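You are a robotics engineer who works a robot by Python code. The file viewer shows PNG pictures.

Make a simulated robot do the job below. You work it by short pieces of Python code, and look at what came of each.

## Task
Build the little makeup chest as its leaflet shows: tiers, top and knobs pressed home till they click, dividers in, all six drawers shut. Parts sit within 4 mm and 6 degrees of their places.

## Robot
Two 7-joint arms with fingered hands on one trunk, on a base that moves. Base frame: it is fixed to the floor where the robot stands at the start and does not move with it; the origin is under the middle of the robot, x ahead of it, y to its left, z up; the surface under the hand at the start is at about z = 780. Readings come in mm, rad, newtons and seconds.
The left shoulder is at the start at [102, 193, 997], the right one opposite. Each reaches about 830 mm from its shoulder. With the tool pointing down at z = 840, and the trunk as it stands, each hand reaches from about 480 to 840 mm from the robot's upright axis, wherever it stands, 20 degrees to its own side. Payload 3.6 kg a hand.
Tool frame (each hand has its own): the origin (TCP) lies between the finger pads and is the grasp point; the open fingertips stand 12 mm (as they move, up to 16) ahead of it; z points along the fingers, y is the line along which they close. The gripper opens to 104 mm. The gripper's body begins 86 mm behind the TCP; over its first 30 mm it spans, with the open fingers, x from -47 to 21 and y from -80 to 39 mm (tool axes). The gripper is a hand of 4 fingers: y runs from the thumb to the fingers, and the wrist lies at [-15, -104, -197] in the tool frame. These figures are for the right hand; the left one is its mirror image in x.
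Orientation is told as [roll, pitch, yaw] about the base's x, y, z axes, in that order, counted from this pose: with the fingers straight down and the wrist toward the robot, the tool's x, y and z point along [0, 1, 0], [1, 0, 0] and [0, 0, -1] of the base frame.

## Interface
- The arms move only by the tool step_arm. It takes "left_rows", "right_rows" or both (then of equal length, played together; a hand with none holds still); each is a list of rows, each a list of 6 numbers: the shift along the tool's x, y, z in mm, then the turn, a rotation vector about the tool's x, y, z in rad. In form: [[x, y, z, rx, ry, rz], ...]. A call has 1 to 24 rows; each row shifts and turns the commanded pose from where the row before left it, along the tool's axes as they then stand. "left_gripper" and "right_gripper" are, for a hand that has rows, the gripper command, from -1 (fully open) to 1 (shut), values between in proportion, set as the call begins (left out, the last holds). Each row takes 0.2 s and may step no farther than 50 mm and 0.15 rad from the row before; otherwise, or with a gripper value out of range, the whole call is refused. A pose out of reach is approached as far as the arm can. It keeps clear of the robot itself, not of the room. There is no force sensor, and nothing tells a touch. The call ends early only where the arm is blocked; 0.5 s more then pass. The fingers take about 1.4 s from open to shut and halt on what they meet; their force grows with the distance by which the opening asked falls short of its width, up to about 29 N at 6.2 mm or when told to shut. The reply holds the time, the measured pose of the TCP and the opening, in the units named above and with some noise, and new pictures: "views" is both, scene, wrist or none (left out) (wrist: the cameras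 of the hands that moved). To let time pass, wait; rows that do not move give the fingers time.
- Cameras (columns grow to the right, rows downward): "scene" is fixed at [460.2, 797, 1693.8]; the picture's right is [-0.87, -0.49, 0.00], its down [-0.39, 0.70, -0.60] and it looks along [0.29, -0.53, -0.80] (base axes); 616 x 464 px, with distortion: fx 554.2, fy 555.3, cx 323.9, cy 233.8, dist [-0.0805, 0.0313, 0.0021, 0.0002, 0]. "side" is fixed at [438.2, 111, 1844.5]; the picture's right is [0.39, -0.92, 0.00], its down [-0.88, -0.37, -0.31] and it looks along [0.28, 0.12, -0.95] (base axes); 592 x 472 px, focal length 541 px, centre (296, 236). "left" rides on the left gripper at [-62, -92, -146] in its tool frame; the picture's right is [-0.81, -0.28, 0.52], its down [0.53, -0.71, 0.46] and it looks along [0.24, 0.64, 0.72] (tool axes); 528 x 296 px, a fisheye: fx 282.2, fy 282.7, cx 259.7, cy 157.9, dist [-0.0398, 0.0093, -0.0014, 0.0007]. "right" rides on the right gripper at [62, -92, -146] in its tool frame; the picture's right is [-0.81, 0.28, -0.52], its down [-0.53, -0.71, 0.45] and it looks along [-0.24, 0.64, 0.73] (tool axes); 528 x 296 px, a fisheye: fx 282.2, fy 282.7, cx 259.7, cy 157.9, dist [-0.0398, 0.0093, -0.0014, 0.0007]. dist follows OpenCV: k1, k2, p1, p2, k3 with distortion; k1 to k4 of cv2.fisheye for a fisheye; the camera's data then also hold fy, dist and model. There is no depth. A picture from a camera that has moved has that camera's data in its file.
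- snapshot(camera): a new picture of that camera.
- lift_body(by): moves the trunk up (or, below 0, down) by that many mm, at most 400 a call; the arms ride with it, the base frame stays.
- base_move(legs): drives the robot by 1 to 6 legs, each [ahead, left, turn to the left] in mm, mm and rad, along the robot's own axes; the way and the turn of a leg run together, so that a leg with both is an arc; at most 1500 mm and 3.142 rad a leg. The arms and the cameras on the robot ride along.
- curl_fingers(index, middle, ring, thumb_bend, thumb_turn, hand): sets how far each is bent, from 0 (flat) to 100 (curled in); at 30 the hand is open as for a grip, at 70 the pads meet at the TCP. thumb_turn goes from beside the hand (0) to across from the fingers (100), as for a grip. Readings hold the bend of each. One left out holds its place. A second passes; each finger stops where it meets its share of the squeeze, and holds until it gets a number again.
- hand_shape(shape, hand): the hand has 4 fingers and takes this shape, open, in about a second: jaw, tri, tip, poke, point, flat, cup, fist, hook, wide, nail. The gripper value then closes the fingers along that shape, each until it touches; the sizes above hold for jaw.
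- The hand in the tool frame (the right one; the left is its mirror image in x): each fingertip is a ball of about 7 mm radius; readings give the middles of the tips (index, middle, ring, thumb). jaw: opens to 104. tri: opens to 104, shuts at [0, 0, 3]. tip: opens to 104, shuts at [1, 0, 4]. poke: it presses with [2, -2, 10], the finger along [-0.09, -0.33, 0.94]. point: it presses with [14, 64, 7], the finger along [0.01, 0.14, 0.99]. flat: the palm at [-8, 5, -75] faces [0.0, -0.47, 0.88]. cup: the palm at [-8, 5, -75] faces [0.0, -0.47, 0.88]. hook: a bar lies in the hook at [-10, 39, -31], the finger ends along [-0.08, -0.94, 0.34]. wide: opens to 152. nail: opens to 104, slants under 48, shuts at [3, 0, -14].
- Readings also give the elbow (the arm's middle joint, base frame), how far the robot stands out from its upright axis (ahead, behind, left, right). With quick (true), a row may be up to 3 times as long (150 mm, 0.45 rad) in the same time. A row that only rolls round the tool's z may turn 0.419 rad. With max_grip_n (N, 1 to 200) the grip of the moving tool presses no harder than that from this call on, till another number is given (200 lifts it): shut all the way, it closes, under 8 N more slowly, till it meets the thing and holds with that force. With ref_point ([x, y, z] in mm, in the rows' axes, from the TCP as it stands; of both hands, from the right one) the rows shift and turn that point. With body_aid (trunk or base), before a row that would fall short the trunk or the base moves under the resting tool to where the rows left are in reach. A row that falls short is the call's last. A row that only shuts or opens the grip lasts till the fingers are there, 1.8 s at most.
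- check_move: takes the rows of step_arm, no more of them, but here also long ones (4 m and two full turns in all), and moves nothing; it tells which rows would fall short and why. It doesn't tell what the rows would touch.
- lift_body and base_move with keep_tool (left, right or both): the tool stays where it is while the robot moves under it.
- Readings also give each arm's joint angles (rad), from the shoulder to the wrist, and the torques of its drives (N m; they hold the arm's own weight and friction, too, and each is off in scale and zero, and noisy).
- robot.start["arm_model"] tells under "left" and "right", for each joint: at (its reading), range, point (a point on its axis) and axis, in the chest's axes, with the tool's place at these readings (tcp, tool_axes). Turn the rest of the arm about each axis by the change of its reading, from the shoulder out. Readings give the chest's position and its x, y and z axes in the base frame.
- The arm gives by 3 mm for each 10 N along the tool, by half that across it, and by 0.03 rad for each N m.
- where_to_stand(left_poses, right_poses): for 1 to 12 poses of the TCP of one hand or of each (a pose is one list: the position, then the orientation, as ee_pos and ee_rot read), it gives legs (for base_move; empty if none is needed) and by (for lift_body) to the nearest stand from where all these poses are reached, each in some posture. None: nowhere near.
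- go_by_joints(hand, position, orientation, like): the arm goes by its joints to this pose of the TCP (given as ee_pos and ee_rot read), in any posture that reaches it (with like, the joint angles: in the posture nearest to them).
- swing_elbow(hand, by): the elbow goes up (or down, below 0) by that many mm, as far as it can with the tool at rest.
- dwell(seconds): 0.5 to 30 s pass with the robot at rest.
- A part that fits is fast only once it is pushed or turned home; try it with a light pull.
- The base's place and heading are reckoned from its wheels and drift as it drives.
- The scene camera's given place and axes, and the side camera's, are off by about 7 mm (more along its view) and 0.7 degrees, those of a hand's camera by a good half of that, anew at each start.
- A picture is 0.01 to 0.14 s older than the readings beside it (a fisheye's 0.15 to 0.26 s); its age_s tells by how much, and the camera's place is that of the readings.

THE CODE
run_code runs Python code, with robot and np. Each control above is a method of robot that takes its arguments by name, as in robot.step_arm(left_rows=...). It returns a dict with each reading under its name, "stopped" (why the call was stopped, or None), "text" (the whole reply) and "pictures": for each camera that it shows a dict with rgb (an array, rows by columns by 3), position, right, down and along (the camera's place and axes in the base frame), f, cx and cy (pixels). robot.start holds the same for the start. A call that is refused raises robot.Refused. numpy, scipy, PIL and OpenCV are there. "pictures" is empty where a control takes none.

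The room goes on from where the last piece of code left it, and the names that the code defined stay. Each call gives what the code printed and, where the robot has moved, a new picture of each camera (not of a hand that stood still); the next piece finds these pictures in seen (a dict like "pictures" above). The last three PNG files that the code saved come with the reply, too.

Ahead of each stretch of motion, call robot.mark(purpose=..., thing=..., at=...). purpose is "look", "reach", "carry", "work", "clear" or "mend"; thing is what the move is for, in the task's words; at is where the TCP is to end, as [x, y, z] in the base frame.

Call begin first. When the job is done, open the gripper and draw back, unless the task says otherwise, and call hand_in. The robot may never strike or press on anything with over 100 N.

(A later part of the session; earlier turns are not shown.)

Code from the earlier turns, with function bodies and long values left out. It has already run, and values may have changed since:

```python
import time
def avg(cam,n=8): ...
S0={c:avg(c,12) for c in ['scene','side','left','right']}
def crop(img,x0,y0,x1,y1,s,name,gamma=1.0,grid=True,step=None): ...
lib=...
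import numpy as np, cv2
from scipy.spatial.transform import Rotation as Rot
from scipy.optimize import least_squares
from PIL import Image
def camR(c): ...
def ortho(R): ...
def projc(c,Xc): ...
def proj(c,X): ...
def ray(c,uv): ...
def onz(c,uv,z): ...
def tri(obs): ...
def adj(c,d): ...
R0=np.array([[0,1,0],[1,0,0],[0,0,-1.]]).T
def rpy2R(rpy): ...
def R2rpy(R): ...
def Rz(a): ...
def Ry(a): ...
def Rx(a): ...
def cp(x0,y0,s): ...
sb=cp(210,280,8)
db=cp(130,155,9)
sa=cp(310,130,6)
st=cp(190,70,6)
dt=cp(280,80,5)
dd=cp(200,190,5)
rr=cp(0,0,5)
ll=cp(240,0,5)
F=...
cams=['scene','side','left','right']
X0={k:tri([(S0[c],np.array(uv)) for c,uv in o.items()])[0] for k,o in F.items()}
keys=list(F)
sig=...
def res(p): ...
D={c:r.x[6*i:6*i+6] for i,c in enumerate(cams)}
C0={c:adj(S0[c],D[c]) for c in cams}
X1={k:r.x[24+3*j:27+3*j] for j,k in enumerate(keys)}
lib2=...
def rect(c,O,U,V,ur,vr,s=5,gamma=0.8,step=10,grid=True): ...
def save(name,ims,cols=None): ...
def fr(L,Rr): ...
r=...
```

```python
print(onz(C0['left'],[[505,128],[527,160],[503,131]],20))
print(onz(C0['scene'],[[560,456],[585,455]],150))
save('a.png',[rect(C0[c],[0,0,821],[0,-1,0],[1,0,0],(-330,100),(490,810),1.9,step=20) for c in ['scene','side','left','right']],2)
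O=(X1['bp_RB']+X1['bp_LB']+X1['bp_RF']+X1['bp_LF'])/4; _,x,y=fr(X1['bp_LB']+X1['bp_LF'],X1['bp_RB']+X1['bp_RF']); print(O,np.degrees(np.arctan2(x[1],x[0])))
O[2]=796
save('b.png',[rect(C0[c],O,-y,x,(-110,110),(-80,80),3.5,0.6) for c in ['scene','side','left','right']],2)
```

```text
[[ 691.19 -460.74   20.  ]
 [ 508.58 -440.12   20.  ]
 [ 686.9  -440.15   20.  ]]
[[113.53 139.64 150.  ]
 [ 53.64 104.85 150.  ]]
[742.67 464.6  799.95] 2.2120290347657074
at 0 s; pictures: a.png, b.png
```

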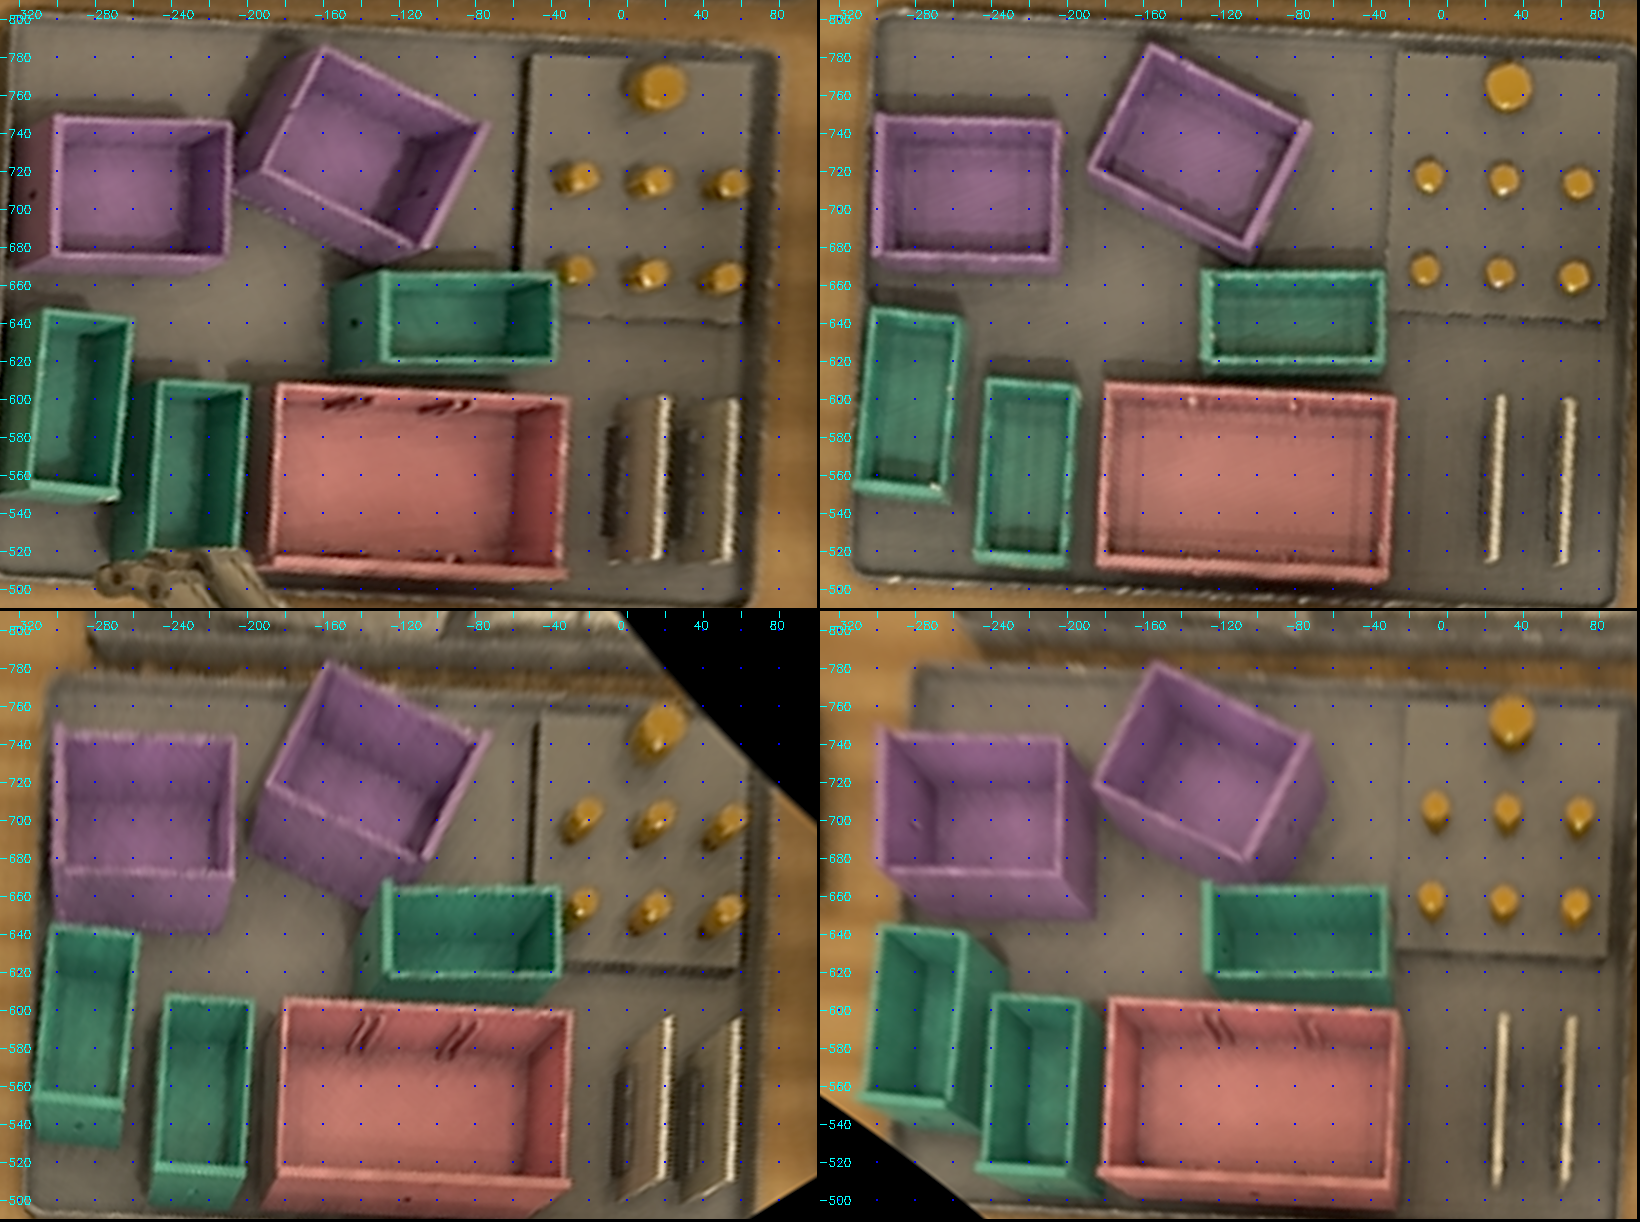

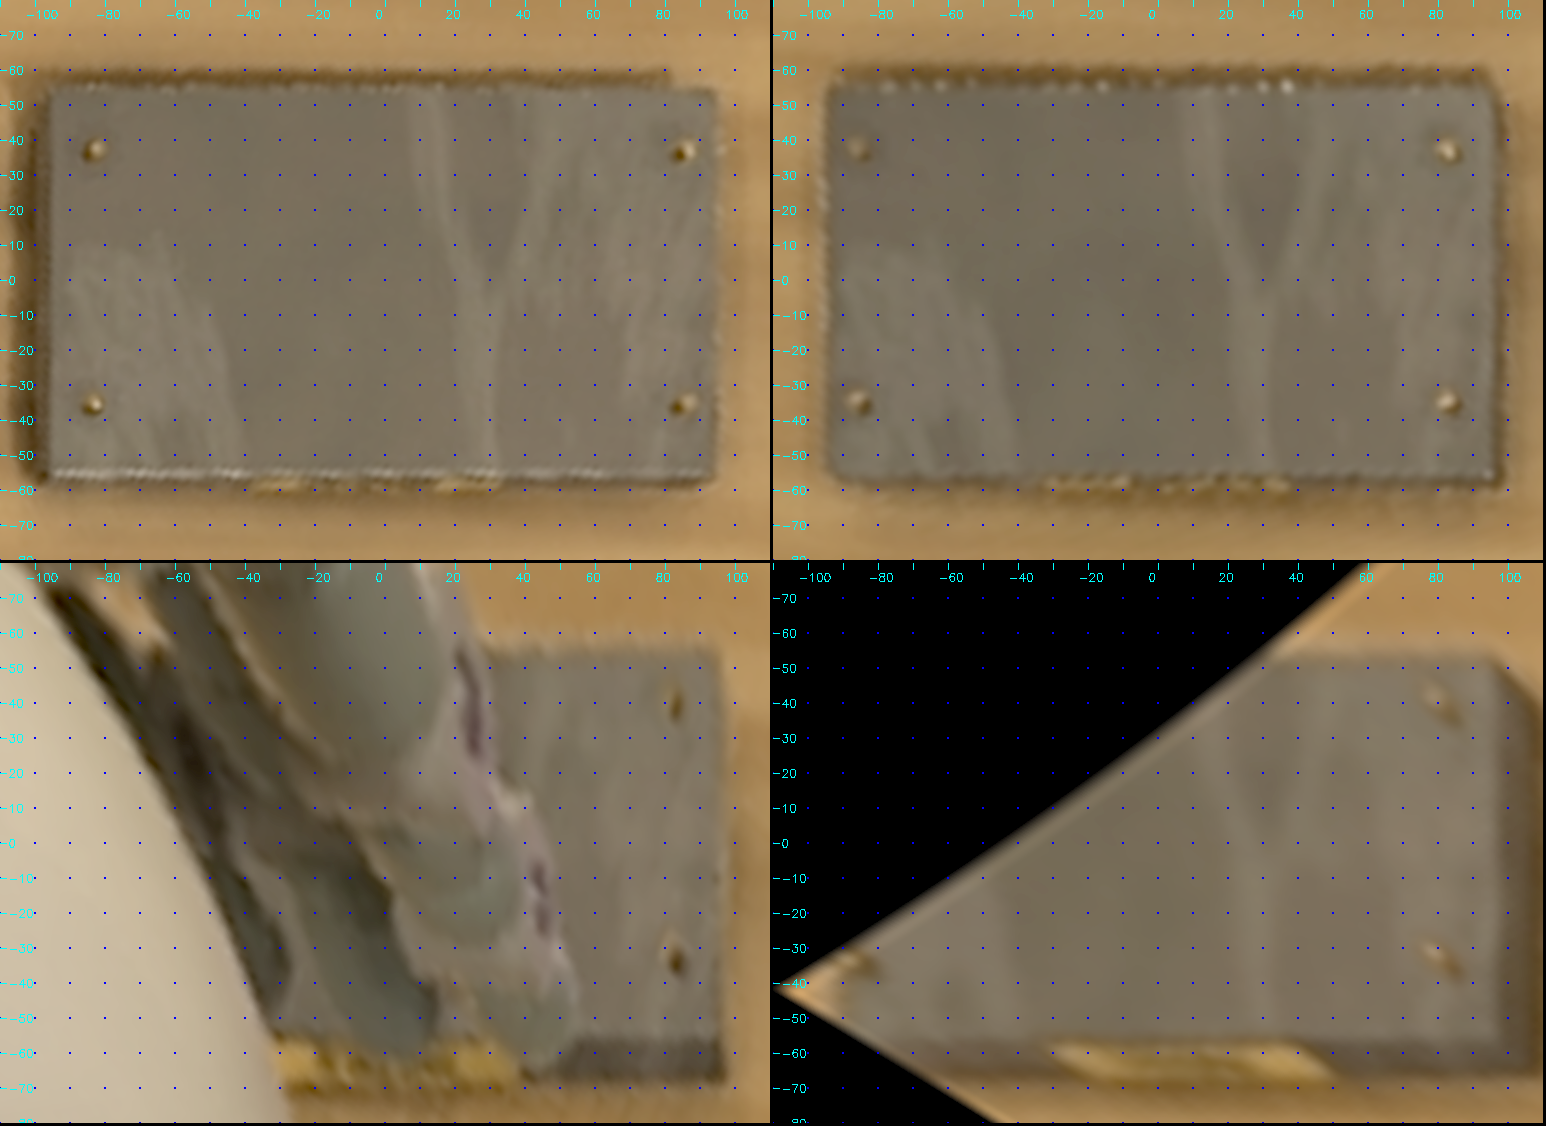

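```python
lib3='''
from scipy.ndimage import map_coordinates
def B(x0,x1,y0,y1,z0,z1): return np.array([[x0,y0,z0],[x1,y1,z1]],float)
def boxes(kind,d):
    if kind=='base': return np.array([B(-d['bD']/2,d['bD']/2,-d['bW']/2,d['bW']/2,-d['bH'],0)])
    if kind[0]=='t' and kind[1].isdigit():
        H=d['tH'];W=d['tW']/2;D=d['tD']/2;s=d['ts'];f=d['tf'];b=d['tb']
        o=[B(-D,D,-W,W,0,f),B(-D,D,W-s,W,0,H),B(-D,D,-W,-W+s,0,H),B(D-b,D,-W,W,0,H)]
        if kind=='t2': o.append(B(-D,D,-2,2,0,H))
        if kind=='t3': o+=[B(-D,D,d['tp']-2,d['tp']+2,0,H),B(-D,D,-d['tp']-2,-d['tp']+2,0,H)]
        return np.array(o)
    if kind=='top':
        W=d['tW']/2;D=d['tD']/2
        return np.array([B(-D,D,-W,W,0,d['oH']),B(D-d['rT'],D,-W,W,0,d['rH'])])
    if kind in('pk','pu','gr'):
        W=d[kind+'W']/2;Wf=d[kind+'F']/2;L=d['dL'];H=d['dH'];Hf=d['dHf'];t=d['dt'];tf=d['dtf']
        return np.array([B(0,tf,-Wf,Wf,0,Hf),B(0,L,-W,W,0,d['dfl']),B(0,L,W-t,W,0,H),B(0,L,-W,-W+t,0,H),B(L-t,L,-W,W,0,H)])
    if kind=='dv': return np.array([B(-d['vL']/2,d['vL']/2,-d['vT']/2,d['vT']/2,0,d['vH'])])
    if kind=='hold': return np.array([B(-d['hD']/2,d['hD']/2,-d['hW']/2,d['hW']/2,-d['hH'],0)])
def pose2T(p):
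    T=np.eye(4); T[:3,3]=p[:3]; T[:3,:3]=Rot.from_euler('xyz',np.radians([p[5],p[4],p[3]])).as_matrix(); return T   # x y z yaw pitch roll (deg)
def T2pose(T):
    e=np.degrees(Rot.from_matrix(T[:3,:3]).as_euler('xyz')); return np.array([*T[:3,3],e[2],e[1],e[0]])
def ap(T,X): return np.asarray(X,float)@T[:3,:3].T+T[:3,3]
inv=np.linalg.inv
def inside(bx,X):
    return ((X[:,None,:]>bx[None,:,0])&(X[:,None,:]<bx[None,:,1])).all(2).any(1)
def edge_samples(bx,ds=3.0,margin=1.5):
    bi=[];co=[];ax=[]
    for i,b in enumerate(bx):
        for a in range(3):
            L=b[1,a]-b[0,a]; n=int((L-2*margin)/ds)
            if n<1: continue
            ts=(margin+(np.arange(n)+.5)*(L-2*margin)/n)/L
            o=[k for k in range(3) if k!=a]
            for u in(0,1):
                for v in(0,1):
                    c=np.zeros((n,3));c[:,a]=ts;c[:,o[0]]=u;c[:,o[1]]=v
                    X=b[0]+c*(b[1]-b[0]); cnt=0
                    for su in(-1,1):
                        for sv in(-1,1):
                            e=np.zeros(3);e[o[0]]=su*.05;e[o[1]]=sv*.05; cnt=cnt+inside(bx,X+e)
                    k=(cnt==1)|(cnt==3)
                    co.append(c[k]);bi+= [i]*k.sum();ax+=[a]*k.sum()
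    bi=np.array(bi);co=np.concatenate(co);ax=np.array(ax)
    X=bx[bi,0]+co*(bx[bi,1]-bx[bi,0])
    _,u=np.unique(np.round(X/ds*1.01).astype(int)*3+ax[:,None]*np.array([1,0,0]),axis=0,return_index=True) if False else (None,np.arange(len(X)))
    return bi[u],co[u],ax[u]
def occluded(X,cpos,occ):
    o=np.zeros(len(X),bool)
    for T,bx in occ:
        Ti=inv(T); P=ap(Ti,X); c=ap(Ti,cpos); d=c-P; d=np.where(abs(d)<1e-9,1e-9,d)
        lo=bx[:,0]+.15;hi=bx[:,1]-.15
        t1=(lo[None]-P[:,None])/d[:,None];t2=(hi[None]-P[:,None])/d[:,None]
        tn=np.minimum(t1,t2).max(2);tf=np.maximum(t1,t2).min(2)
        o|=((tn<tf)&(tf>0)&(tn<1)).any(1)
    return o
def find_edges(c,uv,n,rng,sg):
    im=c.get('frgb'); im=c['rgb'].astype(np.float32) if im is None else im
    s=np.arange(-rng-1,rng+1.01,0.25); t=np.stack([-n[:,1],n[:,0]],1)
    prof=0
    for k in(-1,0,1):
        P=(uv[:,None,:]+s[None,:,None]*n[:,None,:]+k*t[:,None,:]).astype(np.float32)
        prof=prof+cv2.remap(im.astype(np.float32),P[...,0],P[...,1],cv2.INTER_CUBIC,borderMode=cv2.BORDER_REPLICATE)/3
    g=np.linalg.norm(prof[:,4:]-prof[:,:-4],axis=2); s=s[2:-2]
    pk=np.zeros_like(g,bool); pk[:,1:-1]=(g[:,1:-1]>=g[:,:-2])&(g[:,1:-1]>=g[:,2:])
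    sc=np.sqrt(g)*pk*np.exp(-.5*(s/sg)**2)
    j=np.clip(sc.argmax(1),1,len(s)-2); i=np.arange(len(uv))
    a,b,cc=g[i,j-1],g[i,j],g[i,j+1]; den=a-2*b+cc; off=np.where(den<-1e-6,.5*(a-cc)/np.minimum(den,-1e-6),0)
    return s[j]+.25*np.clip(off,-1,1), b*(sc.max(1)>0)
def vis(c,T,bx,occ,ds=3.0):
    bi,co,ax=edge_samples(bx,ds); Xl=bx[bi,0]+co*(bx[bi,1]-bx[bi,0]); X=ap(T,Xl)
    uv=proj(c,X); h,w=c['rgb'].shape[:2]
    k=(uv[:,0]>2)&(uv[:,0]<w-3)&(uv[:,1]>2)&(uv[:,1]<h-3)&((X-c['position'])@c['along']>10)
    k&=~occluded(X,c['position'],occ)
    if c.get('mask') is not None:
        k&=~c['mask'][np.clip(uv[:,1].round().astype(int),0,h-1),np.clip(uv[:,0].round().astype(int),0,w-1)]
    t=proj(c,X+T[:3,:3].T[ax]*.5)-uv; t/=np.linalg.norm(t,axis=1)[:,None]+1e-12
    return bi[k],co[k],uv[k],np.stack([-t[k,1],t[k,0]],1),Xl[k]
def efit(state,x0,prior,parts,ncam,sched=((3,2.),(2,1.2),(1.5,.8),(1.5,.6)),extra=None,gmin=6,wcam=None,ds=3.0,verbose=True,sel=None):
    "state(x)->(cams list, {name:(T,boxes)}); parts: names whose edges are used"
    x=np.array(x0,float); x0=x.copy(); prior=np.array(prior,float)
    for rng,sg in sched:
        cs,sc=state(x); occ=list(sc.values()); M=[]
        for ci,c in enumerate(cs):
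            for nm in parts:
                T,bx=sc[nm]; bi,co,uv,n,Xl=vis(c,T,bx,occ,ds)
                if len(bi)==0: continue
                d,g=find_edges(c,uv,n,rng,sg); k=g>gmin
                if sel is not None: k&=sel(nm,Xl)
                if k.sum()==0: continue
                M.append((ci,nm,bi[k],co[k],uv[k]+d[k,None]*n[k],n[k],np.sqrt(np.minimum(g[k],40)/40)*(wcam[ci] if wcam else 1)))
        def rs(x):
            cs,sc=state(x); o=[]
            for ci,nm,bi,co,m,n,w in M:
                T,bx=sc[nm]; e=((proj(cs[ci],ap(T,bx[bi,0]+co*(bx[bi,1]-bx[bi,0])))-m)*n).sum(1)
                o.append(w*np.sign(e)*np.sqrt(np.log1p((e/.5)**2))*.7)
            if extra: o.append(extra(x))
            o.append((x-x0)/prior); return np.concatenate(o)
        r=least_squares(rs,x,x_scale=np.minimum(prior,1),max_nfev=12); x=r.x
    if verbose:
        N=sum(len(m[2]) for m in M); print('n',N,'rms',np.sqrt(np.mean(r.fun[:N]**2)).round(3))
    efit.sd=np.sqrt(np.diag(np.linalg.pinv(r.jac.T@r.jac)))
    return x
def overlay(c,sc,box=None,s=4,names=None,pts=None,gamma=0.8,pad=12):
    occ=list(sc.values()); UV=[]
    for nm in (names if names is not None else sc):
        T,bx=sc[nm]; UV.append(vis(dict(c,mask=None),T,bx,occ,1.5)[2])
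    UV=np.concatenate(UV) if UV else np.zeros((0,2)); h,w=c['rgb'].shape[:2]
    if box is None:
        box=(0,0,w,h) if len(UV)==0 else (*(UV.min(0)-pad),*(UV.max(0)+pad))
    x0,y0,x1,y1=[int(v) for v in box]; x0=max(x0,0);y0=max(y0,0)
    im=crop(c,x0,y0,x1,y1,s,None,gamma)
    for u,v in UV:
        X=int((u-x0+.5)*s);Y=int((v-y0+.5)*s)
        if 0<=X<im.shape[1] and 0<=Y<im.shape[0]: im[Y:Y+2,X:X+2]=(0,60,255) 
    if pts is not None:
        for u,v in proj(c,np.atleast_2d(pts)):
            cv2.drawMarker(im,(int((u-x0+.5)*s),int((v-y0+.5)*s)),(255,0,0),cv2.MARKER_CROSS,7,1)
    return im
'''
exec(lib3); open('lib.py','a').write(lib3)
dims=dict(bD=112,bW=192,bH=15,tH=44,tW=180,tD=100,ts=12,tf=4,tb=4,tp=26.7,oH=14,rT=5,rH=24,pkW=153,pkF=155,puW=73,puF=75,grW=46,grF=48,dL=96,dH=36,dHf=39,dt=3,dtf=6,dfl=3,vL=86,vT=4,vH=30,hD=140,hW=120,hH=7,zt=783)
kind=dict(base='base',t1='t1',t2='t2',t3='t3',top='top',pk='pk',pu1='pu',pu2='pu',g1='gr',g2='gr',g3='gr',dv1='dv',dv2='dv',hold='hold')
def tierpose(a,b):
    O,x,y=fr(X1[a],X1[b]); c=O-36*x; return [c[0],c[1],783,np.degrees(np.arctan2(x[1],x[0])),0,0]
W={'base':[742.67,464.6,796,2.21,0,0],'t1':tierpose('t1_LB','t1_RB'),'t3':tierpose('t3_LB','t3_RB'),'t2':tierpose('t2_d','t2_b'),
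'top':[1037.6,172.2,783,-1.5,0,0],'pk':[509.5,107.3,783,-2.3,0,0],'pu1':[711,302,783,-91.5,0,0],'pu2':[710,88,783,64,0,0],
'g1':[551,289,783,-5,0,0],'g2':[514,225,783,-2.3,0,0],'g3':[643,129,783,-90,0,0],'dv1':[561,-27,783,-2.7,0,0],'dv2':[559,-63,783,-2.7,0,0],'hold':[720,-32,790,-2.7,0,0]}
W={k:np.array(v,float) for k,v in W.items()}
def scene_of(W,dims): return {k:(pose2T(W[k]),boxes(kind[k],dims)) for k in W}
sc=scene_of(W,dims)
save('a.png',overlay(C0['scene'],sc,(200,70,520,340),5))
save('b.png',overlay(C0['left'],sc,(240,0,528,200),5))
```

```text
at 0 s; pictures: a.png, b.png
```

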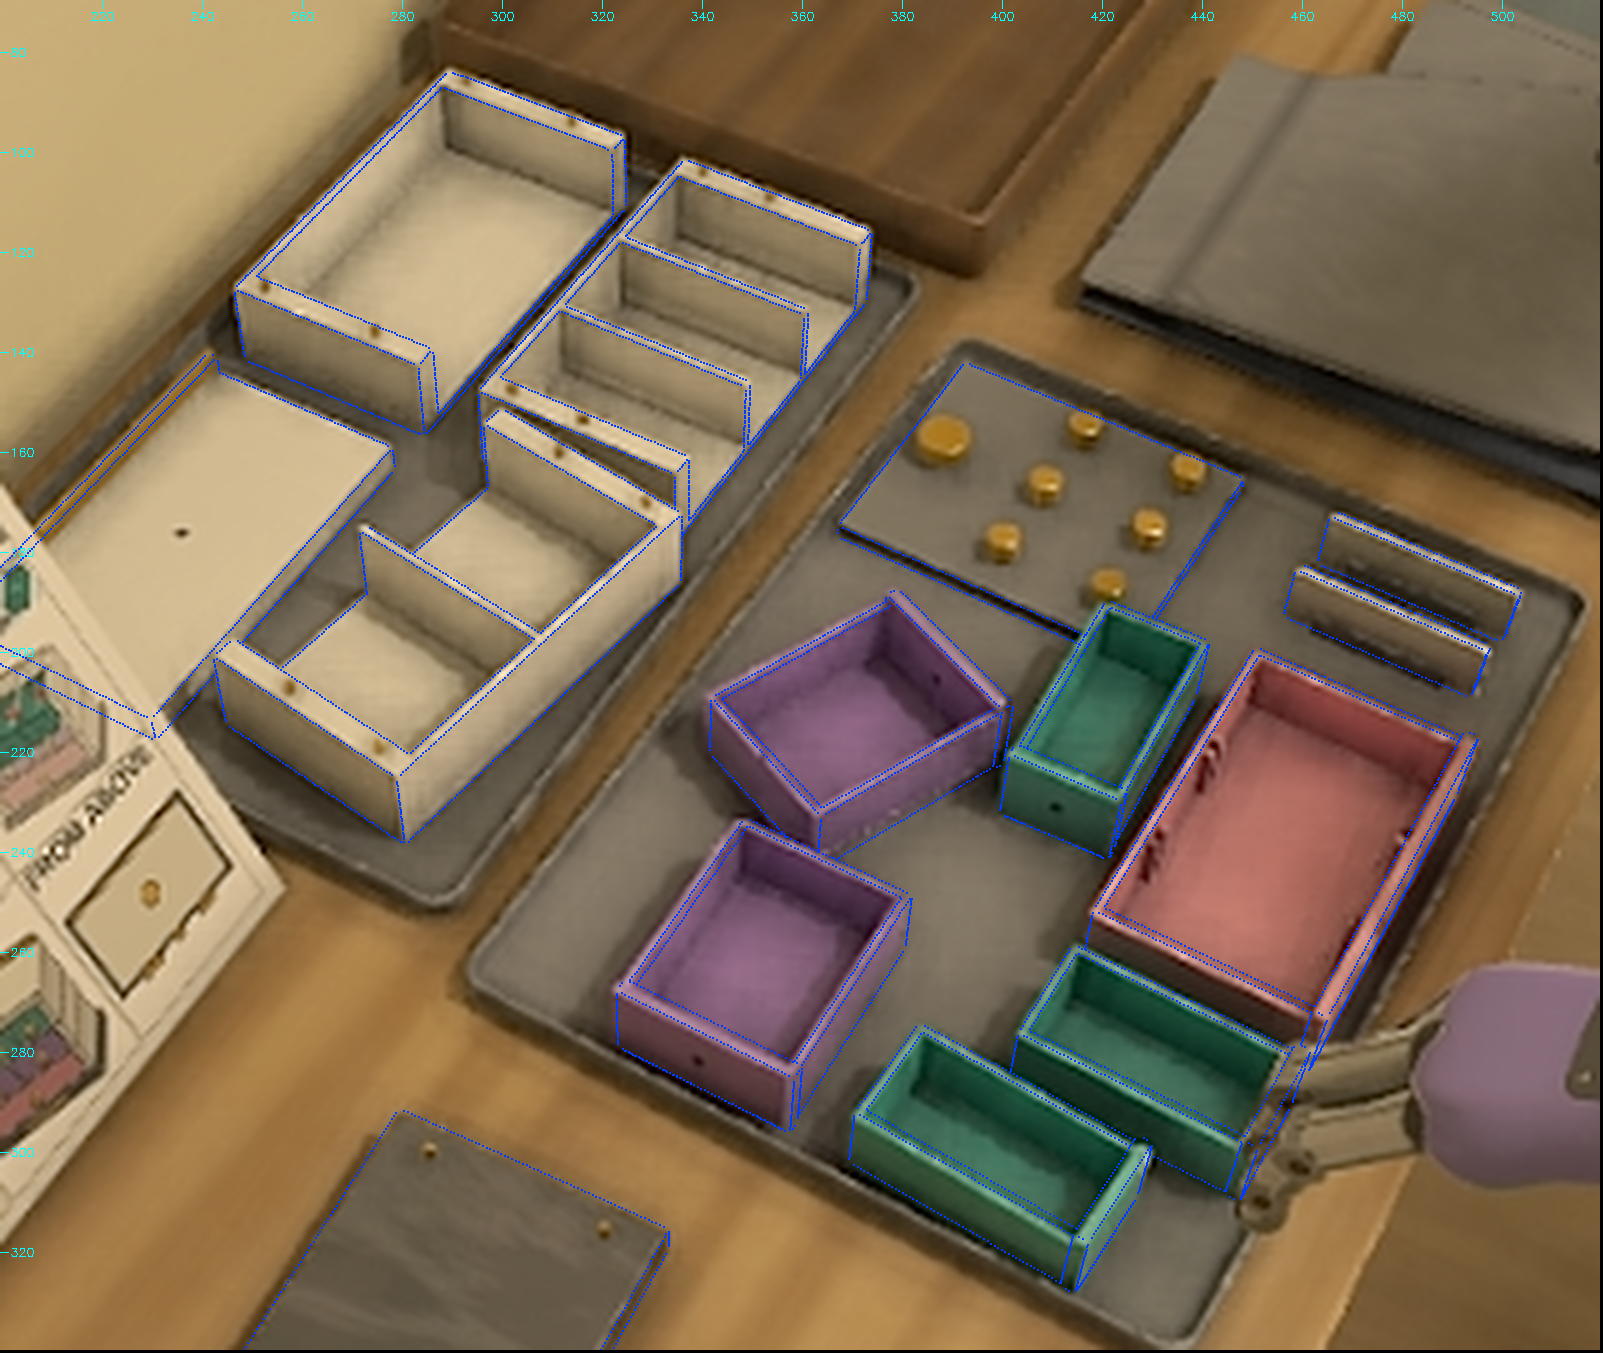

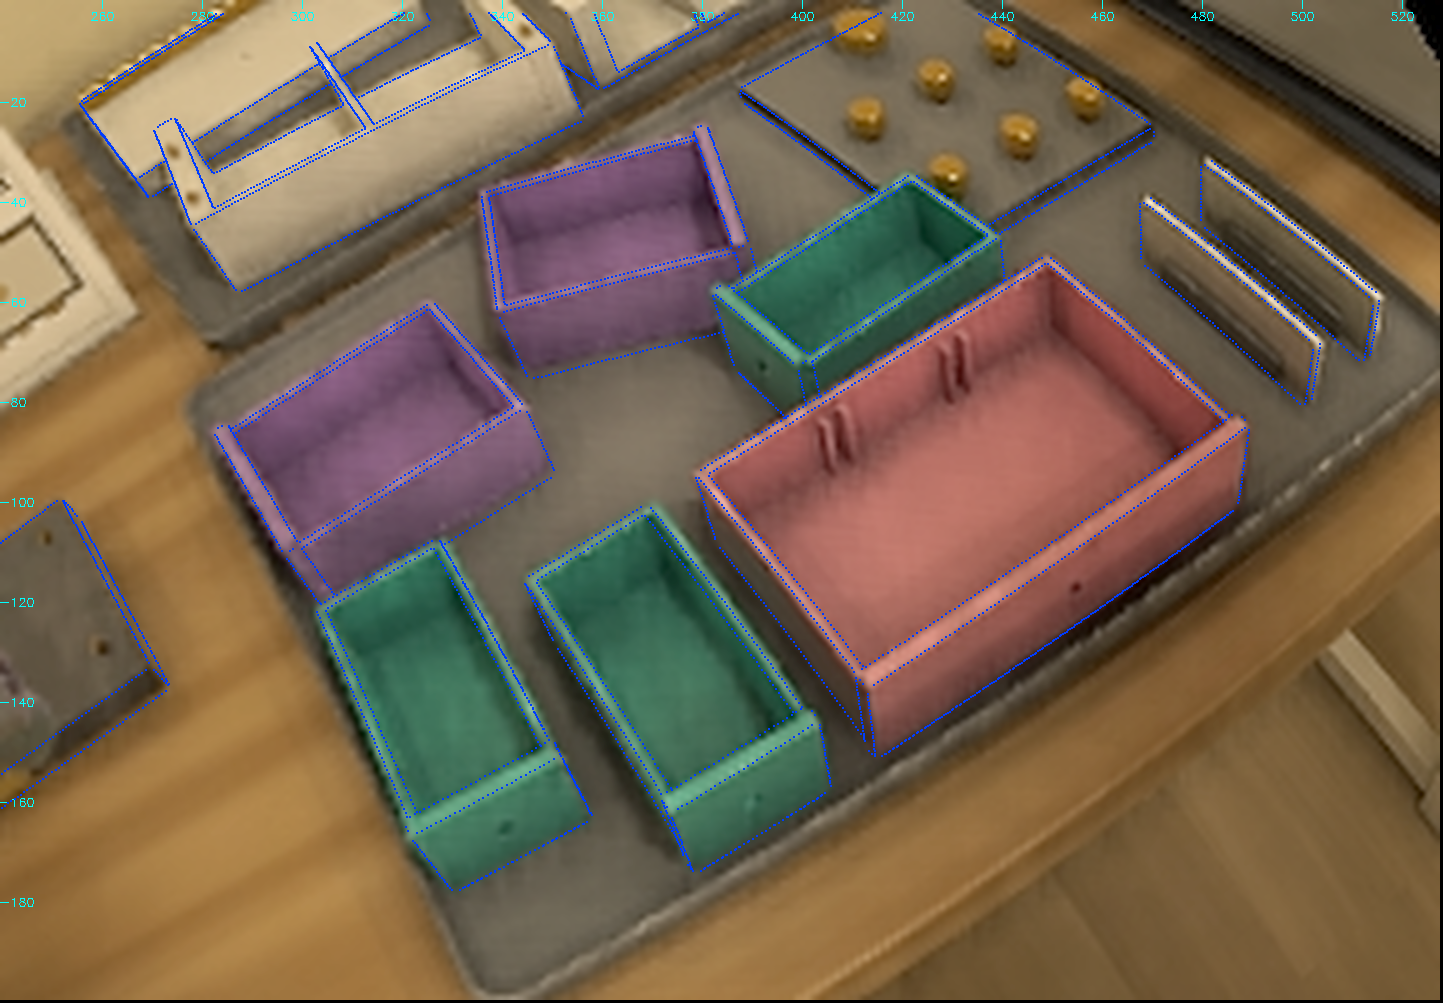

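```python
def polymask(c,polys):
    m=np.zeros(c['rgb'].shape[:2],np.uint8)
    for p in polys: cv2.fillPoly(m,[np.array(p,np.int32)],1)
    return m>0
S0['scene']['mask']=polymask(S0['scene'],[[(170,120),(260,248),(115,430),(0,330)],[(444,312),(450,275),(500,255),(616,255),(616,340),(450,320)]])
S0['left']['mask']=polymask(S0['left'],[[(0,100),(190,85),(255,140),(250,160),(230,175),(290,296),(0,296)]])
S0['right']['mask']=None;S0['side']['mask']=None
dk=list(dims); names=list(W)
x0=[];pr=[]
for c in cams: x0+=list(D[c]); pr+=[1e3]*6
for k in dk: x0.append(dims[k]); pr.append(1.5)
for k in names: x0+=list(W[k][:4]); pr+=[3,3,3,3]
for k in keys: x0+=list(X1[k]); pr+=[100]*3
def unpack(x):
    i=24; d=dict(zip(dk,x[i:i+len(dk)])); i+=len(dk); w={}
    for k in names:
        w[k]=np.r_[x[i:i+4],0,0]; i+=4
        if k not in('base','hold'): w[k][2]=d['zt']
    return d,w,x[i:].reshape(-1,3)
def state(x):
    d,w,_=unpack(x); return [adj(S0[c],x[6*i:6*i+6]) for i,c in enumerate(cams)],scene_of(w,d)
def extra(x):
    _,_,Xp=unpack(x); C={c:adj(S0[c],x[6*i:6*i+6]) for i,c in enumerate(cams)}; o=[]
    for c in cams:
        idx=[j for j,k in enumerate(keys) if c in F[k]]
        o.append(((proj(C[c],Xp[idx])-np.array([F[keys[j]][c] for j in idx]))/0.2).ravel())
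    for i,c in enumerate(cams): o.append(x[6*i:6*i+6]/sig[c])
    P=dict(zip(keys,Xp))
    for a,b in [('bp_RB','bp_LB'),('bp_RF','bp_LF'),('t1_LB','t1_RB'),('t3_LB','t3_RB'),('t2_a','t2_c')]: o.append([(np.linalg.norm(P[a]-P[b])-168)/.5])
    return np.concatenate(o)
t=time.time()
xs=efit(state,x0,pr,names,4,sched=((2,1.),(1.5,.7)),extra=extra,ds=5)
print(time.time()-t)
d1,W1,Xp=unpack(xs); print({k:round(v,1) for k,v in d1.items()})
for k in names: print(k,W1[k])
for i,c in enumerate(cams): print(c,xs[6*i:6*i+3],np.degrees(xs[6*i+3:6*i+6]))
print(dict(zip(keys,Xp)))
```

```text
n 9962 rms 0.319
61.76878643035889
{'bD': np.float64(111.4), 'bW': np.float64(190.9), 'bH': np.float64(14.6), 'tH': np.float64(42.5), 'tW': np.float64(180.3), 'tD': np.float64(100.4), 'ts': np.float64(12.2), 'tf': np.float64(2.1), 'tb': np.float64(3.8), 'tp': np.float64(26.4), 'oH': np.float64(12.6), 'rT': np.float64(4.5), 'rH': np.float64(23.0), 'pkW': np.float64(154.2), 'pkF': np.float64(155.0), 'puW': np.float64(74.6), 'puF': np.float64(74.1), 'grW': np.float64(48.2), 'grF': np.float64(48.1), 'dL': np.float64(96.7), 'dH': np.float64(33.5), 'dHf': np.float64(37.3), 'dt': np.float64(3.3), 'dtf': np.float64(5.2), 'dfl': np.float64(3.0), 'vL': np.float64(85.7), 'vT': np.float64(4.2), 'vH': np.float64(27.5), 'hD': np.float64(140.0), 'hW': np.float64(119.9), 'hH': np.float64(7.6), 'zt': np.float64(783.0)}
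base [741.28 464.82 795.3    2.26   0.     0.  ]
t1 [1032.36  -31.58  783.03   -1.41    0.      0.  ]
t3 [900.41 -28.51 783.03  -1.44   0.     0.  ]
t2 [904.03 162.17 783.03 170.25   0.     0.  ]
top [1037.28  172.62  783.03   -1.3     0.      0.  ]
pk [508.64 108.02 783.03  -2.63   0.     0.  ]
pu1 [712.28 302.54 783.03 -91.26   0.     0.  ]
pu2 [711.05  87.96 783.03  63.2    0.     0.  ]
g1 [549.76 290.2  783.03  -5.74   0.     0.  ]
g2 [513.07 225.95 783.03  -3.79   0.     0.  ]
g3 [643.21 129.57 783.03 -89.81   0.     0.  ]
dv1 [559.58 -28.03 783.03  -2.46   0.     0.  ]
dv2 [558.   -65.03 783.03  -2.35   0.     0.  ]
hold [719.97 -32.41 789.91  -2.62   0.     0.  ]
scene [-1.62 -3.2  13.84] [-0.63 -0.39 -0.04]
side [ 0.17 -5.16 -5.7 ] [-0.1   0.41  0.42]
left [-2.33  1.79 -2.12] [-0.04  0.36  0.14]
right [ 2.7  -0.56  6.62] [-0.09 -0.47 -0.2 ]
{'bp_RB': array([780.45, 382.48, 799.37]), 'bp_RF': array([708.74, 379.66, 799.44]), 'bp_LB': array([773.89, 550.14, 800.93]), 'bp_LF': array([701.96, 547.39, 800.42]), 'K': array([770.23, -34.28, 802.25]), 'k1': array([722.13,   7.77, 801.72]), 'k2': array([720.23, -31.97, 802.33]), 'k3': array([718.52, -72.17, 801.96]), 'k4': array([671.98,  10.08, 802.41]), 'k5': array([670.39, -29.97, 802.11]), 'k6': array([668.32, -69.9 , 802.38]), 'tophole': array([1036.64,  172.79,  796.33]), 't1_LB': array([1070.03,   52.13,  828.67]), 't1_LF': array([1010.55,   53.31,  827.75]), 't1_RB': array([1066.67, -116.25,  827.16]), 't1_RF': array([1005.73, -114.7 ,  827.65]), 't3_LB': array([938.44,  55.1 , 828.24]), 't3_LF': array([902.45,  56.11, 828.27]), 't3_RB': array([ 933.92, -112.78,  828.53]), 't3_RF': array([ 898.4 , -111.96,  828.08]), 't2_a': array([929.88, 243.13, 828.83]), 't2_b': array([882.35, 251.15, 829.26]), 't2_c': array([901.54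,  77.61, 827.99]), 't2_d': array([854.16,  85.76, 828.71]), 'g3hole': array([644.05, 128.64, 800.47]), 'pkhole': array([507.8 , 107.94, 803.62])}
at 0 s; pictures: none, as the robot has not moved
```

```python
for c in ['left','right']:
    ps=[robot.snapshot(camera=c) for i in range(6)]
    print(ps[0].keys())
    for p in ps: print(c,p['pictures'][c]['position'],p['pictures'][c]['along']*100)
print(open('now.json').read()[:1500])
print([m for m in dir(robot) if not m.startswith('_')])
r=robot.check_move(right_rows=[[44,603,222,0,0,0]]); print(r['text'])
r=robot.check_move(right_rows=[[44,400,222,0,0,0]]); print(r['text'])
r=robot.check_move(right_rows=[[44,450,222,0,0,0]]); print(r['text'])
r=robot.check_move(right_rows=[[44,350,222,0,0,0]]); print(r['text']); print(r.keys())
```

```text
dict_keys(['stopped', 'text', 'taken', 'pictures'])
left [ 339.9  282.5 1149.1] [ 64.5   24.33 -72.44]
left [ 339.9  282.5 1149.1] [ 64.5   24.33 -72.44]
left [ 339.9  282.5 1149.1] [ 64.5   24.33 -72.44]
left [ 339.9  282.5 1149.1] [ 64.5   24.33 -72.44]
left [ 339.9  282.5 1149.1] [ 64.5   24.33 -72.44]
left [ 339.9  282.5 1149.1] [ 64.5   24.33 -72.44]
dict_keys(['stopped', 'text', 'taken', 'pictures'])
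right [ 386.1  -14.6 1184.1] [ 64.57 -24.4  -72.35]
right [ 386.1  -14.6 1184.1] [ 64.57 -24.4  -72.35]
right [ 386.1  -14.6 1184.1] [ 64.57 -24.4  -72.35]
right [ 386.1  -14.6 1184.1] [ 64.57 -24.4  -72.35]
right [ 386.1  -14.6 1184.1] [ 64.57 -24.4  -72.35]
right [ 386.1  -14.6 1184.1] [ 64.57 -24.4  -72.35]
{"scene": "pics/060_scene", "right": "pics/060_right", "left": "pics/060_left", "side": "pics/060_side"}
['Refused', 'start']
right hand would fall short: row 1 (row 1: the arm is stretched; short by 319.0 mm and 0.0 rad; no clear posture reaches the last pose from here; it does with the base 450.0 mm ahead and 0.0 to the left; with body_aid the robot looks for a place from which the rows are in reach)
right fingertips at the last pose, as now bent (base frame): [[1139.0, -27.0, 814.0], [1140.0, -44.0, 813.0], [1140.0, -61.0, 817.0], [1022.0, -33.0, 815.0]]
right hand would fall short: row 1 (row 1: the arm is stretched; short by 100.0 mm and 0.0 rad; no clear posture reaches the last pose from here; it does with the base 200.0 mm ahead and 0.0 to the left; with body_aid the robot looks for a place from which the rows are in reach)
right fingertips at the last pose, as now bent (base frame): [[936.0, -27.0, 813.0], [937.0, -44.0, 812.0], [937.0, -61.0, 816.0], [819.0, -33.0, 814.0]]
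right hand would fall short: row 1 (row 1: the arm is stretched; short by 155.0 mm and 0.0 rad; no clear posture reaches the last pose from here; it does with the base 200.0 mm ahead and 0.0 to the left; with body_aid the robot looks for a place from which the rows are in reach)
right fingertips at the last pose, as now bent (base frame): [[986.0, -27.0, 814.0], [987.0, -44.0, 813.0], [987.0, -61.0, 817.0], [869.0, -33.0, 814.0]]
right hand would fall short: row 1 (row 1: the arm is stretched; short by 41.0 mm and 0.0 rad; no clear posture reaches the last pose from here; it does with the base 100.0 mm ahead and 0.0 to the left; it does with the tool turned by [0.0, -0.524, 0.0] rad about the base axes; with body_aid the robot looks for a place from which the rows are in reach)
right fingertips at the last pose, as now bent (base frame): [[886.0, -27.0, 813.0], [887.0, -44.0, 812.0], [887.0, -61.0, 816.0], [769.0, -33.0, 814.0]]
dict_keys(['stopped', 'text', 'right hand would fall short', 'right fingertips at the last pose, as now bent (base frame)', 'pictures'])
at 0 s; pictures: scene, side
```

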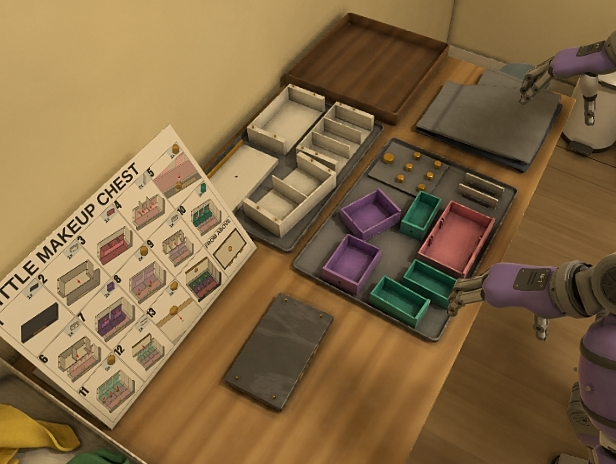

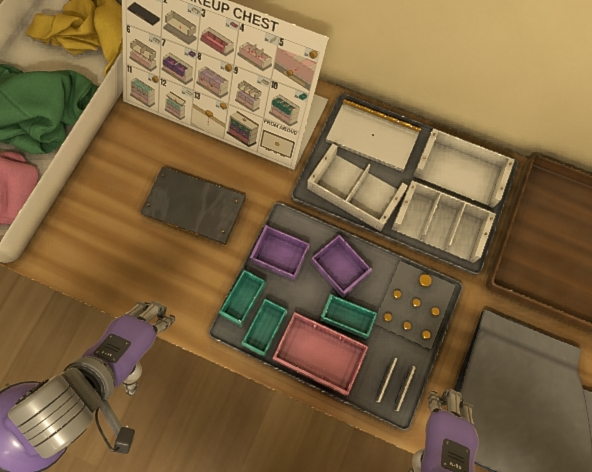

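```python
lib4='''
def mk(R,p):
    T=np.eye(4);T[:3,:3]=R;T[:3,3]=p;return T
def rotv(a,t):
    K=np.array([[0,-a[2],a[1]],[a[2],0,-a[0]],[-a[1],a[0],0]]); return np.eye(3)+np.sin(t)*K+(1-np.cos(t))*K@K
def fk(h,q,full=False):
    m=AM[h]; R=np.eye(3);p=np.zeros(3); P=[];A=[]
    for i in range(7):
        a=np.array(m['axis'][i]);a=a/np.linalg.norm(a);c=np.array(m['point'][i]); P.append(R@c+p);A.append(R@a)
        Ri=rotv(a,q[i]-m['at'][i]); p=R@(c-Ri@c)+p; R=R@Ri
    T=mk(R@ortho(np.array(m['tool_axes']).T),R@np.array(m['tcp'])+p)
    return (T,np.array(P),np.array(A)) if full else T
def ik(h,T,q0,it=60,marg=0.03):
    q=np.array(q0,float); lim=np.array(AM[h]['range'])+[marg,-marg]
    for k in range(it):
        Tc,P,A=fk(h,q,True); e=np.r_[(T[:3,3]-Tc[:3,3])/200,Rot.from_matrix(T[:3,:3]@Tc[:3,:3].T).as_rotvec()]
        if np.linalg.norm(e)<1e-3: break
        J=np.r_[np.cross(A,Tc[:3,3]-P).T/200,A.T]
        for _ in range(3):
            dq=J.T@np.linalg.solve(J@J.T+1e-3*np.eye(6),e)
            bad=((q<=lim[:,0]+1e-6)&(dq<0))|((q>=lim[:,1]-1e-6)&(dq>0))
            if not bad.any(): break
            J[:,bad]=0
        q=np.clip(q+dq*min(1,.4/(abs(dq).max()+1e-9)),lim[:,0],lim[:,1])
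    return q,np.linalg.norm(e)
def baseT(b): return mk(Rz(b[2]),[b[0],b[1],0])
def tool(p,yaw=0,pitch=0,roll=0):
    "degrees; about base axes x,y,z from the down pose"
    return mk(rpy2R(np.radians([roll,pitch,yaw])),p)
def ikbest(h,T,chest,n=14,seed=0):
    rg=np.random.default_rng(seed); lim=np.array(AM[h]['range']); out=[]
    Tc=inv(chest)@T
    for k in range(n):
        q,e=ik(h,Tc,lim[:,0]+(lim[:,1]-lim[:,0])*(.15+.7*rg.random(7)) if k else AM[h]['at'])
        if e<2e-3:
            out.append((np.minimum(q-lim[:,0],lim[:,1]-q).min(),q,ap(chest,fk(h,q,True)[1][3])))
    return sorted(out,key=lambda o:-o[0])
'''
exec(lib4); open('lib.py','a').write(lib4)
AM=robot.start['arm_model']
CH0=mk(ortho(np.array(robot.start['chest axes']).T),robot.start['chest position'])
for h in ['left','right']:
    T=CH0@fk(h,robot.start[h+'_joint angles']); print(T[:3,3],robot.start[h+'_ee_pos'],R2rpy(T[:3,:3])*1000)
    T,P,A=fk(h,np.zeros(7),True); print(P,A,T)
print(CH0)
def rep(h,T,b,n=14):
    o=ikbest(h,T,baseT(b)@CH0,n)
    print(h,T[:3,3],b,len(o),[(round(a,2),q.round(1).tolist(),e.round().tolist()) for a,q,e in o[:2]])
for bx in (280,320,360):
    for lean in (0,15):
        rep('right',mk(Ry(-np.radians(lean))@rpy2R([0,0,np.pi/2]),[1025,-116,815]),(bx,-30,0))
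        rep('left',mk(Ry(-np.radians(lean))@rpy2R([0,0,-np.pi/2]),[1025,52,815]),(bx,-30,0))
```

```text
[ 432.26  346.48 1002.87] [432.3, 346.2, 1001.9] [-0.84  0.01  0.22]
[[  20.    124.6     0.  ]
 [  20.    192.6     0.  ]
 [  20.01  192.56  -93.58]
 [  49.13  192.61 -312.02]
 [  19.91  192.61 -404.22]
 [  19.9   192.53 -600.03]
 [  19.95  192.57 -655.07]] [[ 0. -1.  0.]
 [ 1.  0. -0.]
 [ 0.  0.  1.]
 [-0. -1.  0.]
 [ 0. -0.  1.]
 [-0. -1.  0.]
 [ 0.  0.  1.]] [[   0.      0.8    -0.6   -15.46]
 [   1.     -0.      0.    177.59]
 [  -0.     -0.6    -0.8  -820.46]
 [   0.      0.      0.      1.  ]]
[ 477.77  -76.4  1038.34] [477.1, -76.1, 1036.9] [ 0.55 -2.37  0.41]
[[  20.   -124.6     0.  ]
 [  20.   -192.6     0.  ]
 [  19.98 -192.6   -93.56]
 [  49.14 -192.66 -312.  ]
 [  19.96 -192.61 -404.13]
 [  20.   -192.58 -599.99]
 [  20.03 -192.67 -654.96]] [[ 0. -1.  0.]
 [-1.  0.  0.]
 [-0. -0. -1.]
 [ 0. -1. -0.]
 [-0.  0. -1.]
 [ 0. -1. -0.]
 [-0.  0. -1.]] [[  -0.      0.8    -0.6   -15.22]
 [   1.      0.     -0.   -177.66]
 [   0.     -0.6    -0.8  -820.34]
 [   0.      0.      0.      1.  ]]
[[   0.79    0.      0.62   85.9 ]
 [   0.      1.      0.      0.7 ]
 [  -0.62    0.      0.79 1009.7 ]
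 [   0.      0.      0.      1.  ]]
right [1025. -116.  815.] (280, -30, 0) 0 []
left [1025.   52.  815.] (280, -30, 0) 0 []
right [1025. -116.  815.] (280, -30, 0) 0 []
left [1025.   52.  815.] (280, -30, 0) 0 []
right [1025. -116.  815.] (320, -30, 0) 0 []
left [1025.   52.  815.] (320, -30, 0) 0 []
right [1025. -116.  815.] (320, -30, 0) 5 [(np.float64(0.78), [2.2, 0.4, -1.4, 0.9, -1.2, 1.2, 1.9], [718.0, -322.0, 988.0]), (np.float64(0.55), [1.9, 0.3, -0.7, 0.9, 1.4, -1.5, -1.3], [719.0, -293.0, 931.0])]
left [1025.   52.  815.] (320, -30, 0) 6 [(np.float64(0.79), [2.2, 0.4, -1.4, 0.9, -1.2, 1.2, 1.9], [719.0, 261.0, 987.0]), (np.float64(0.57), [2.0, 0.3, -0.8, 0.9, 1.4, -1.4, -1.2], [720.0, 233.0, 932.0])]
right [1025. -116.  815.] (360, -30, 0) 4 [(np.float64(0.55), [2.1, 0.3, -1.2, 0.8, -1.2, 1.5, 2.0], [764.0, -302.0, 980.0]), (np.float64(0.37), [2.0, 0.3, -0.8, 0.8, 1.5, -1.6, -1.2], [765.0, -282.0, 946.0])]
left [1025.   52.  815.] (360, -30, 0) 5 [(np.float64(0.55), [2.1, 0.3, -1.2, 0.8, -1.3, 1.5, 2.0], [765.0, 240.0, 979.0]), (np.float64(0.37), [2.0, 0.2, -0.8, 0.8, 1.5, -1.6, -1.2], [765.0, 220.0, 946.0])]
right [1025. -116.  815.] (360, -30, 0) 4 [(np.float64(0.81), [2.2, 0.6, -1.4, 1.2, -1.3, 1.1, 2.0], [740.0, -366.0, 981.0]), (np.float64(0.53), [1.8, 0.4, -0.7, 1.2, 1.4, -1.5, -1.1], [741.0, -327.0, 903.0])]
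left [1025.   52.  815.] (360, -30, 0) 5 [(np.float64(0.82), [2.2, 0.6, -1.4, 1.2, -1.3, 1.1, 2.1], [741.0, 304.0, 979.0]), (np.float64(0.55), [1.8, 0.4, -0.7, 1.2, 1.4, -1.5, -1.1], [742.0, 268.0, 905.0])]
at 0 s; pictures: none, as the robot has not moved
```

```python
def side_grip(h,p,yaw=0,lean=0):
    s=1 if h=='right' else -1
    return mk(Rz(np.radians(yaw))@Ry(-np.radians(lean))@rpy2R([0,0,s*np.pi/2]),p)
tests=[('right','t1R',side_grip('right',[735,381,826],2,10)),('left','t1L',side_grip('left',[735,549,826],2,10)),
('right','pk',tool([511,108,808],-2.6)),('right','pkpl',tool([690,463,825],2)),('right','dv2',tool([558,-65,803],88)),('right','dvpl',tool([741,490,822],92)),
('right','k3',side_grip('right',[718,-72,800],0,-30)),('right','k3b',side_grip('right',[718,-72,800],-90,-30)),('right','k3c',side_grip('right',[718,-72,800],180,-30)),('right','kin1',side_grip('right',[680,463,818],2,60)),('right','kin3',side_grip('right',[680,516,902],2,60)),
('right','pu2',tool([712,90,808],63)),('right','g2',tool([516,226,808],-4)),('left','g1',tool([552,290,808],-6)),('left','pu1',tool([712,300,808],-91)),('left','g3',tool([643,127,808],-90)),('left','g3pl',tool([690,410,910],2)),('left','brace',side_grip('left',[790,520,830],2,0))]
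t=time.time()
for b in [(50,400,0),(100,400,0),(100,330,0),(150,400,0),(120,465,-0.2)]:
    o=[]
    for h,n,T in tests:
        s=ikbest(h,T,baseT(b)@CH0,8); o.append(f"{n}:{s[0][0]:.2f}" if s else n+':--')
    print(b,' '.join(o))
print(time.time()-t)
```

```text
(50, 400, 0) t1R:0.53 t1L:0.43 pk:0.13 pkpl:0.54 dv2:0.44 dvpl:-- k3:-- k3b:-- k3c:0.34 kin1:0.64 kin3:0.55 pu2:0.33 g2:0.06 g1:0.27 pu1:-- g3:-- g3pl:0.41 brace:--
(100, 400, 0) t1R:0.16 t1L:0.42 pk:-- pkpl:0.42 dv2:0.55 dvpl:0.05 k3:-- k3b:0.48 k3c:0.54 kin1:0.44 kin3:0.52 pu2:0.34 g2:-- g1:0.14 pu1:0.41 g3:0.07 g3pl:0.30 brace:0.31
(100, 330, 0) t1R:0.05 t1L:0.35 pk:-- pkpl:0.41 dv2:0.67 dvpl:-- k3:-- k3b:0.44 k3c:0.43 kin1:0.50 kin3:0.29 pu2:0.36 g2:-- g1:0.12 pu1:0.47 g3:0.36 g3pl:0.30 brace:--
(150, 400, 0) t1R:0.09 t1L:0.42 pk:-- pkpl:0.32 dv2:0.41 dvpl:0.09 k3:-- k3b:0.39 k3c:0.52 kin1:0.27 kin3:0.35 pu2:0.43 g2:-- g1:0.12 pu1:0.54 g3:0.12 g3pl:0.20 brace:0.32
(120, 465, -0.2) t1R:0.08 t1L:0.46 pk:0.12 pkpl:0.48 dv2:0.32 dvpl:0.10 k3:-- k3b:-- k3c:0.32 kin1:0.45 kin3:0.50 pu2:0.30 g2:-- g1:0.12 pu1:0.56 g3:0.16 g3pl:0.17 brace:0.35
34.31287908554077
at 0 s; pictures: none, as the robot has not moved
```

```python
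LOG=[]; ST={'r':robot.start}
def upd(r):
    ST['r']=r; LOG.append({k:v for k,v in r.items() if k not in('pictures',)}); return r
def eeT(h,r=None):
    r=r or ST['r']; return mk(rpy2R(r[h+'_ee_rot']),r[h+'_ee_pos'])
def chestT(r=None):
    r=r or ST['r']; return mk(ortho(np.array(r['chest axes']).T),r['chest position'])
robot.mark(purpose='reach',thing='bottom tier',at=[1027,-116,815])
r=upd(robot.base_move(legs=[[230,-30,0]])); print(r['text'])
```

```text
t: 2.0
left_ee_pos: [663.9, 317.6, 1003.3]
left_ee_rot: [0.0, 0.002, 0.005]
left_finger_gap: 103.7
left_shape: jaw
left_bend: [30.0, 30.0, 30.0, 30.0, 97.0]
left_fingertips: [[-6.3, 58.7, 2.7], [11.3, 59.0, 3.9], [28.1, 59.5, 0.3], [0.1, -58.9, 2.1]]
left_joint angles: [1.738, 1.306, -0.188, 2.11, 1.487, -1.908, 0.607]
left_joint torques: [6.86, 5.34, 4.38, -1.39, -0.37, 0.53, -0.02]
left_elbow: [421.7, 461.0, 982.1]
right_ee_pos: [710.8, -104.9, 1036.9]
right_ee_rot: [0.0, -0.001, 0.003]
right_finger_gap: 103.5
right_shape: jaw
right_bend: [30.0, 30.0, 30.0, 30.0, 97.0]
right_fingertips: [[5.8, 58.7, 2.6], [-10.9, 58.9, 4.9], [-28.0, 59.3, -0.2], [-0.3, -58.8, 2.2]]
right_joint angles: [2.491, 0.562, -1.009, 1.997, -1.751, 2.009, -1.841]
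right_joint torques: [12.98, 0.43, 6.35, -1.99, -0.6, -0.21, -0.02]
right_elbow: [602.2, -368.8, 1082.1]
trunk travel left (down, up): [-225.0, 311.0]
robot x, y, heading: [229.0, -28.4, 0.004]
stands out: [554.0, 294.0, 566.0, 411.0]
chest position: [319.0, -28.9, 1009.4]
chest axes: [[0.7869, 0.0028, -0.617], [-0.0035, 1.0, 0.0001], [0.617, 0.0021, 0.7869]]
at 2 s; pictures: scene, right, left, side
```

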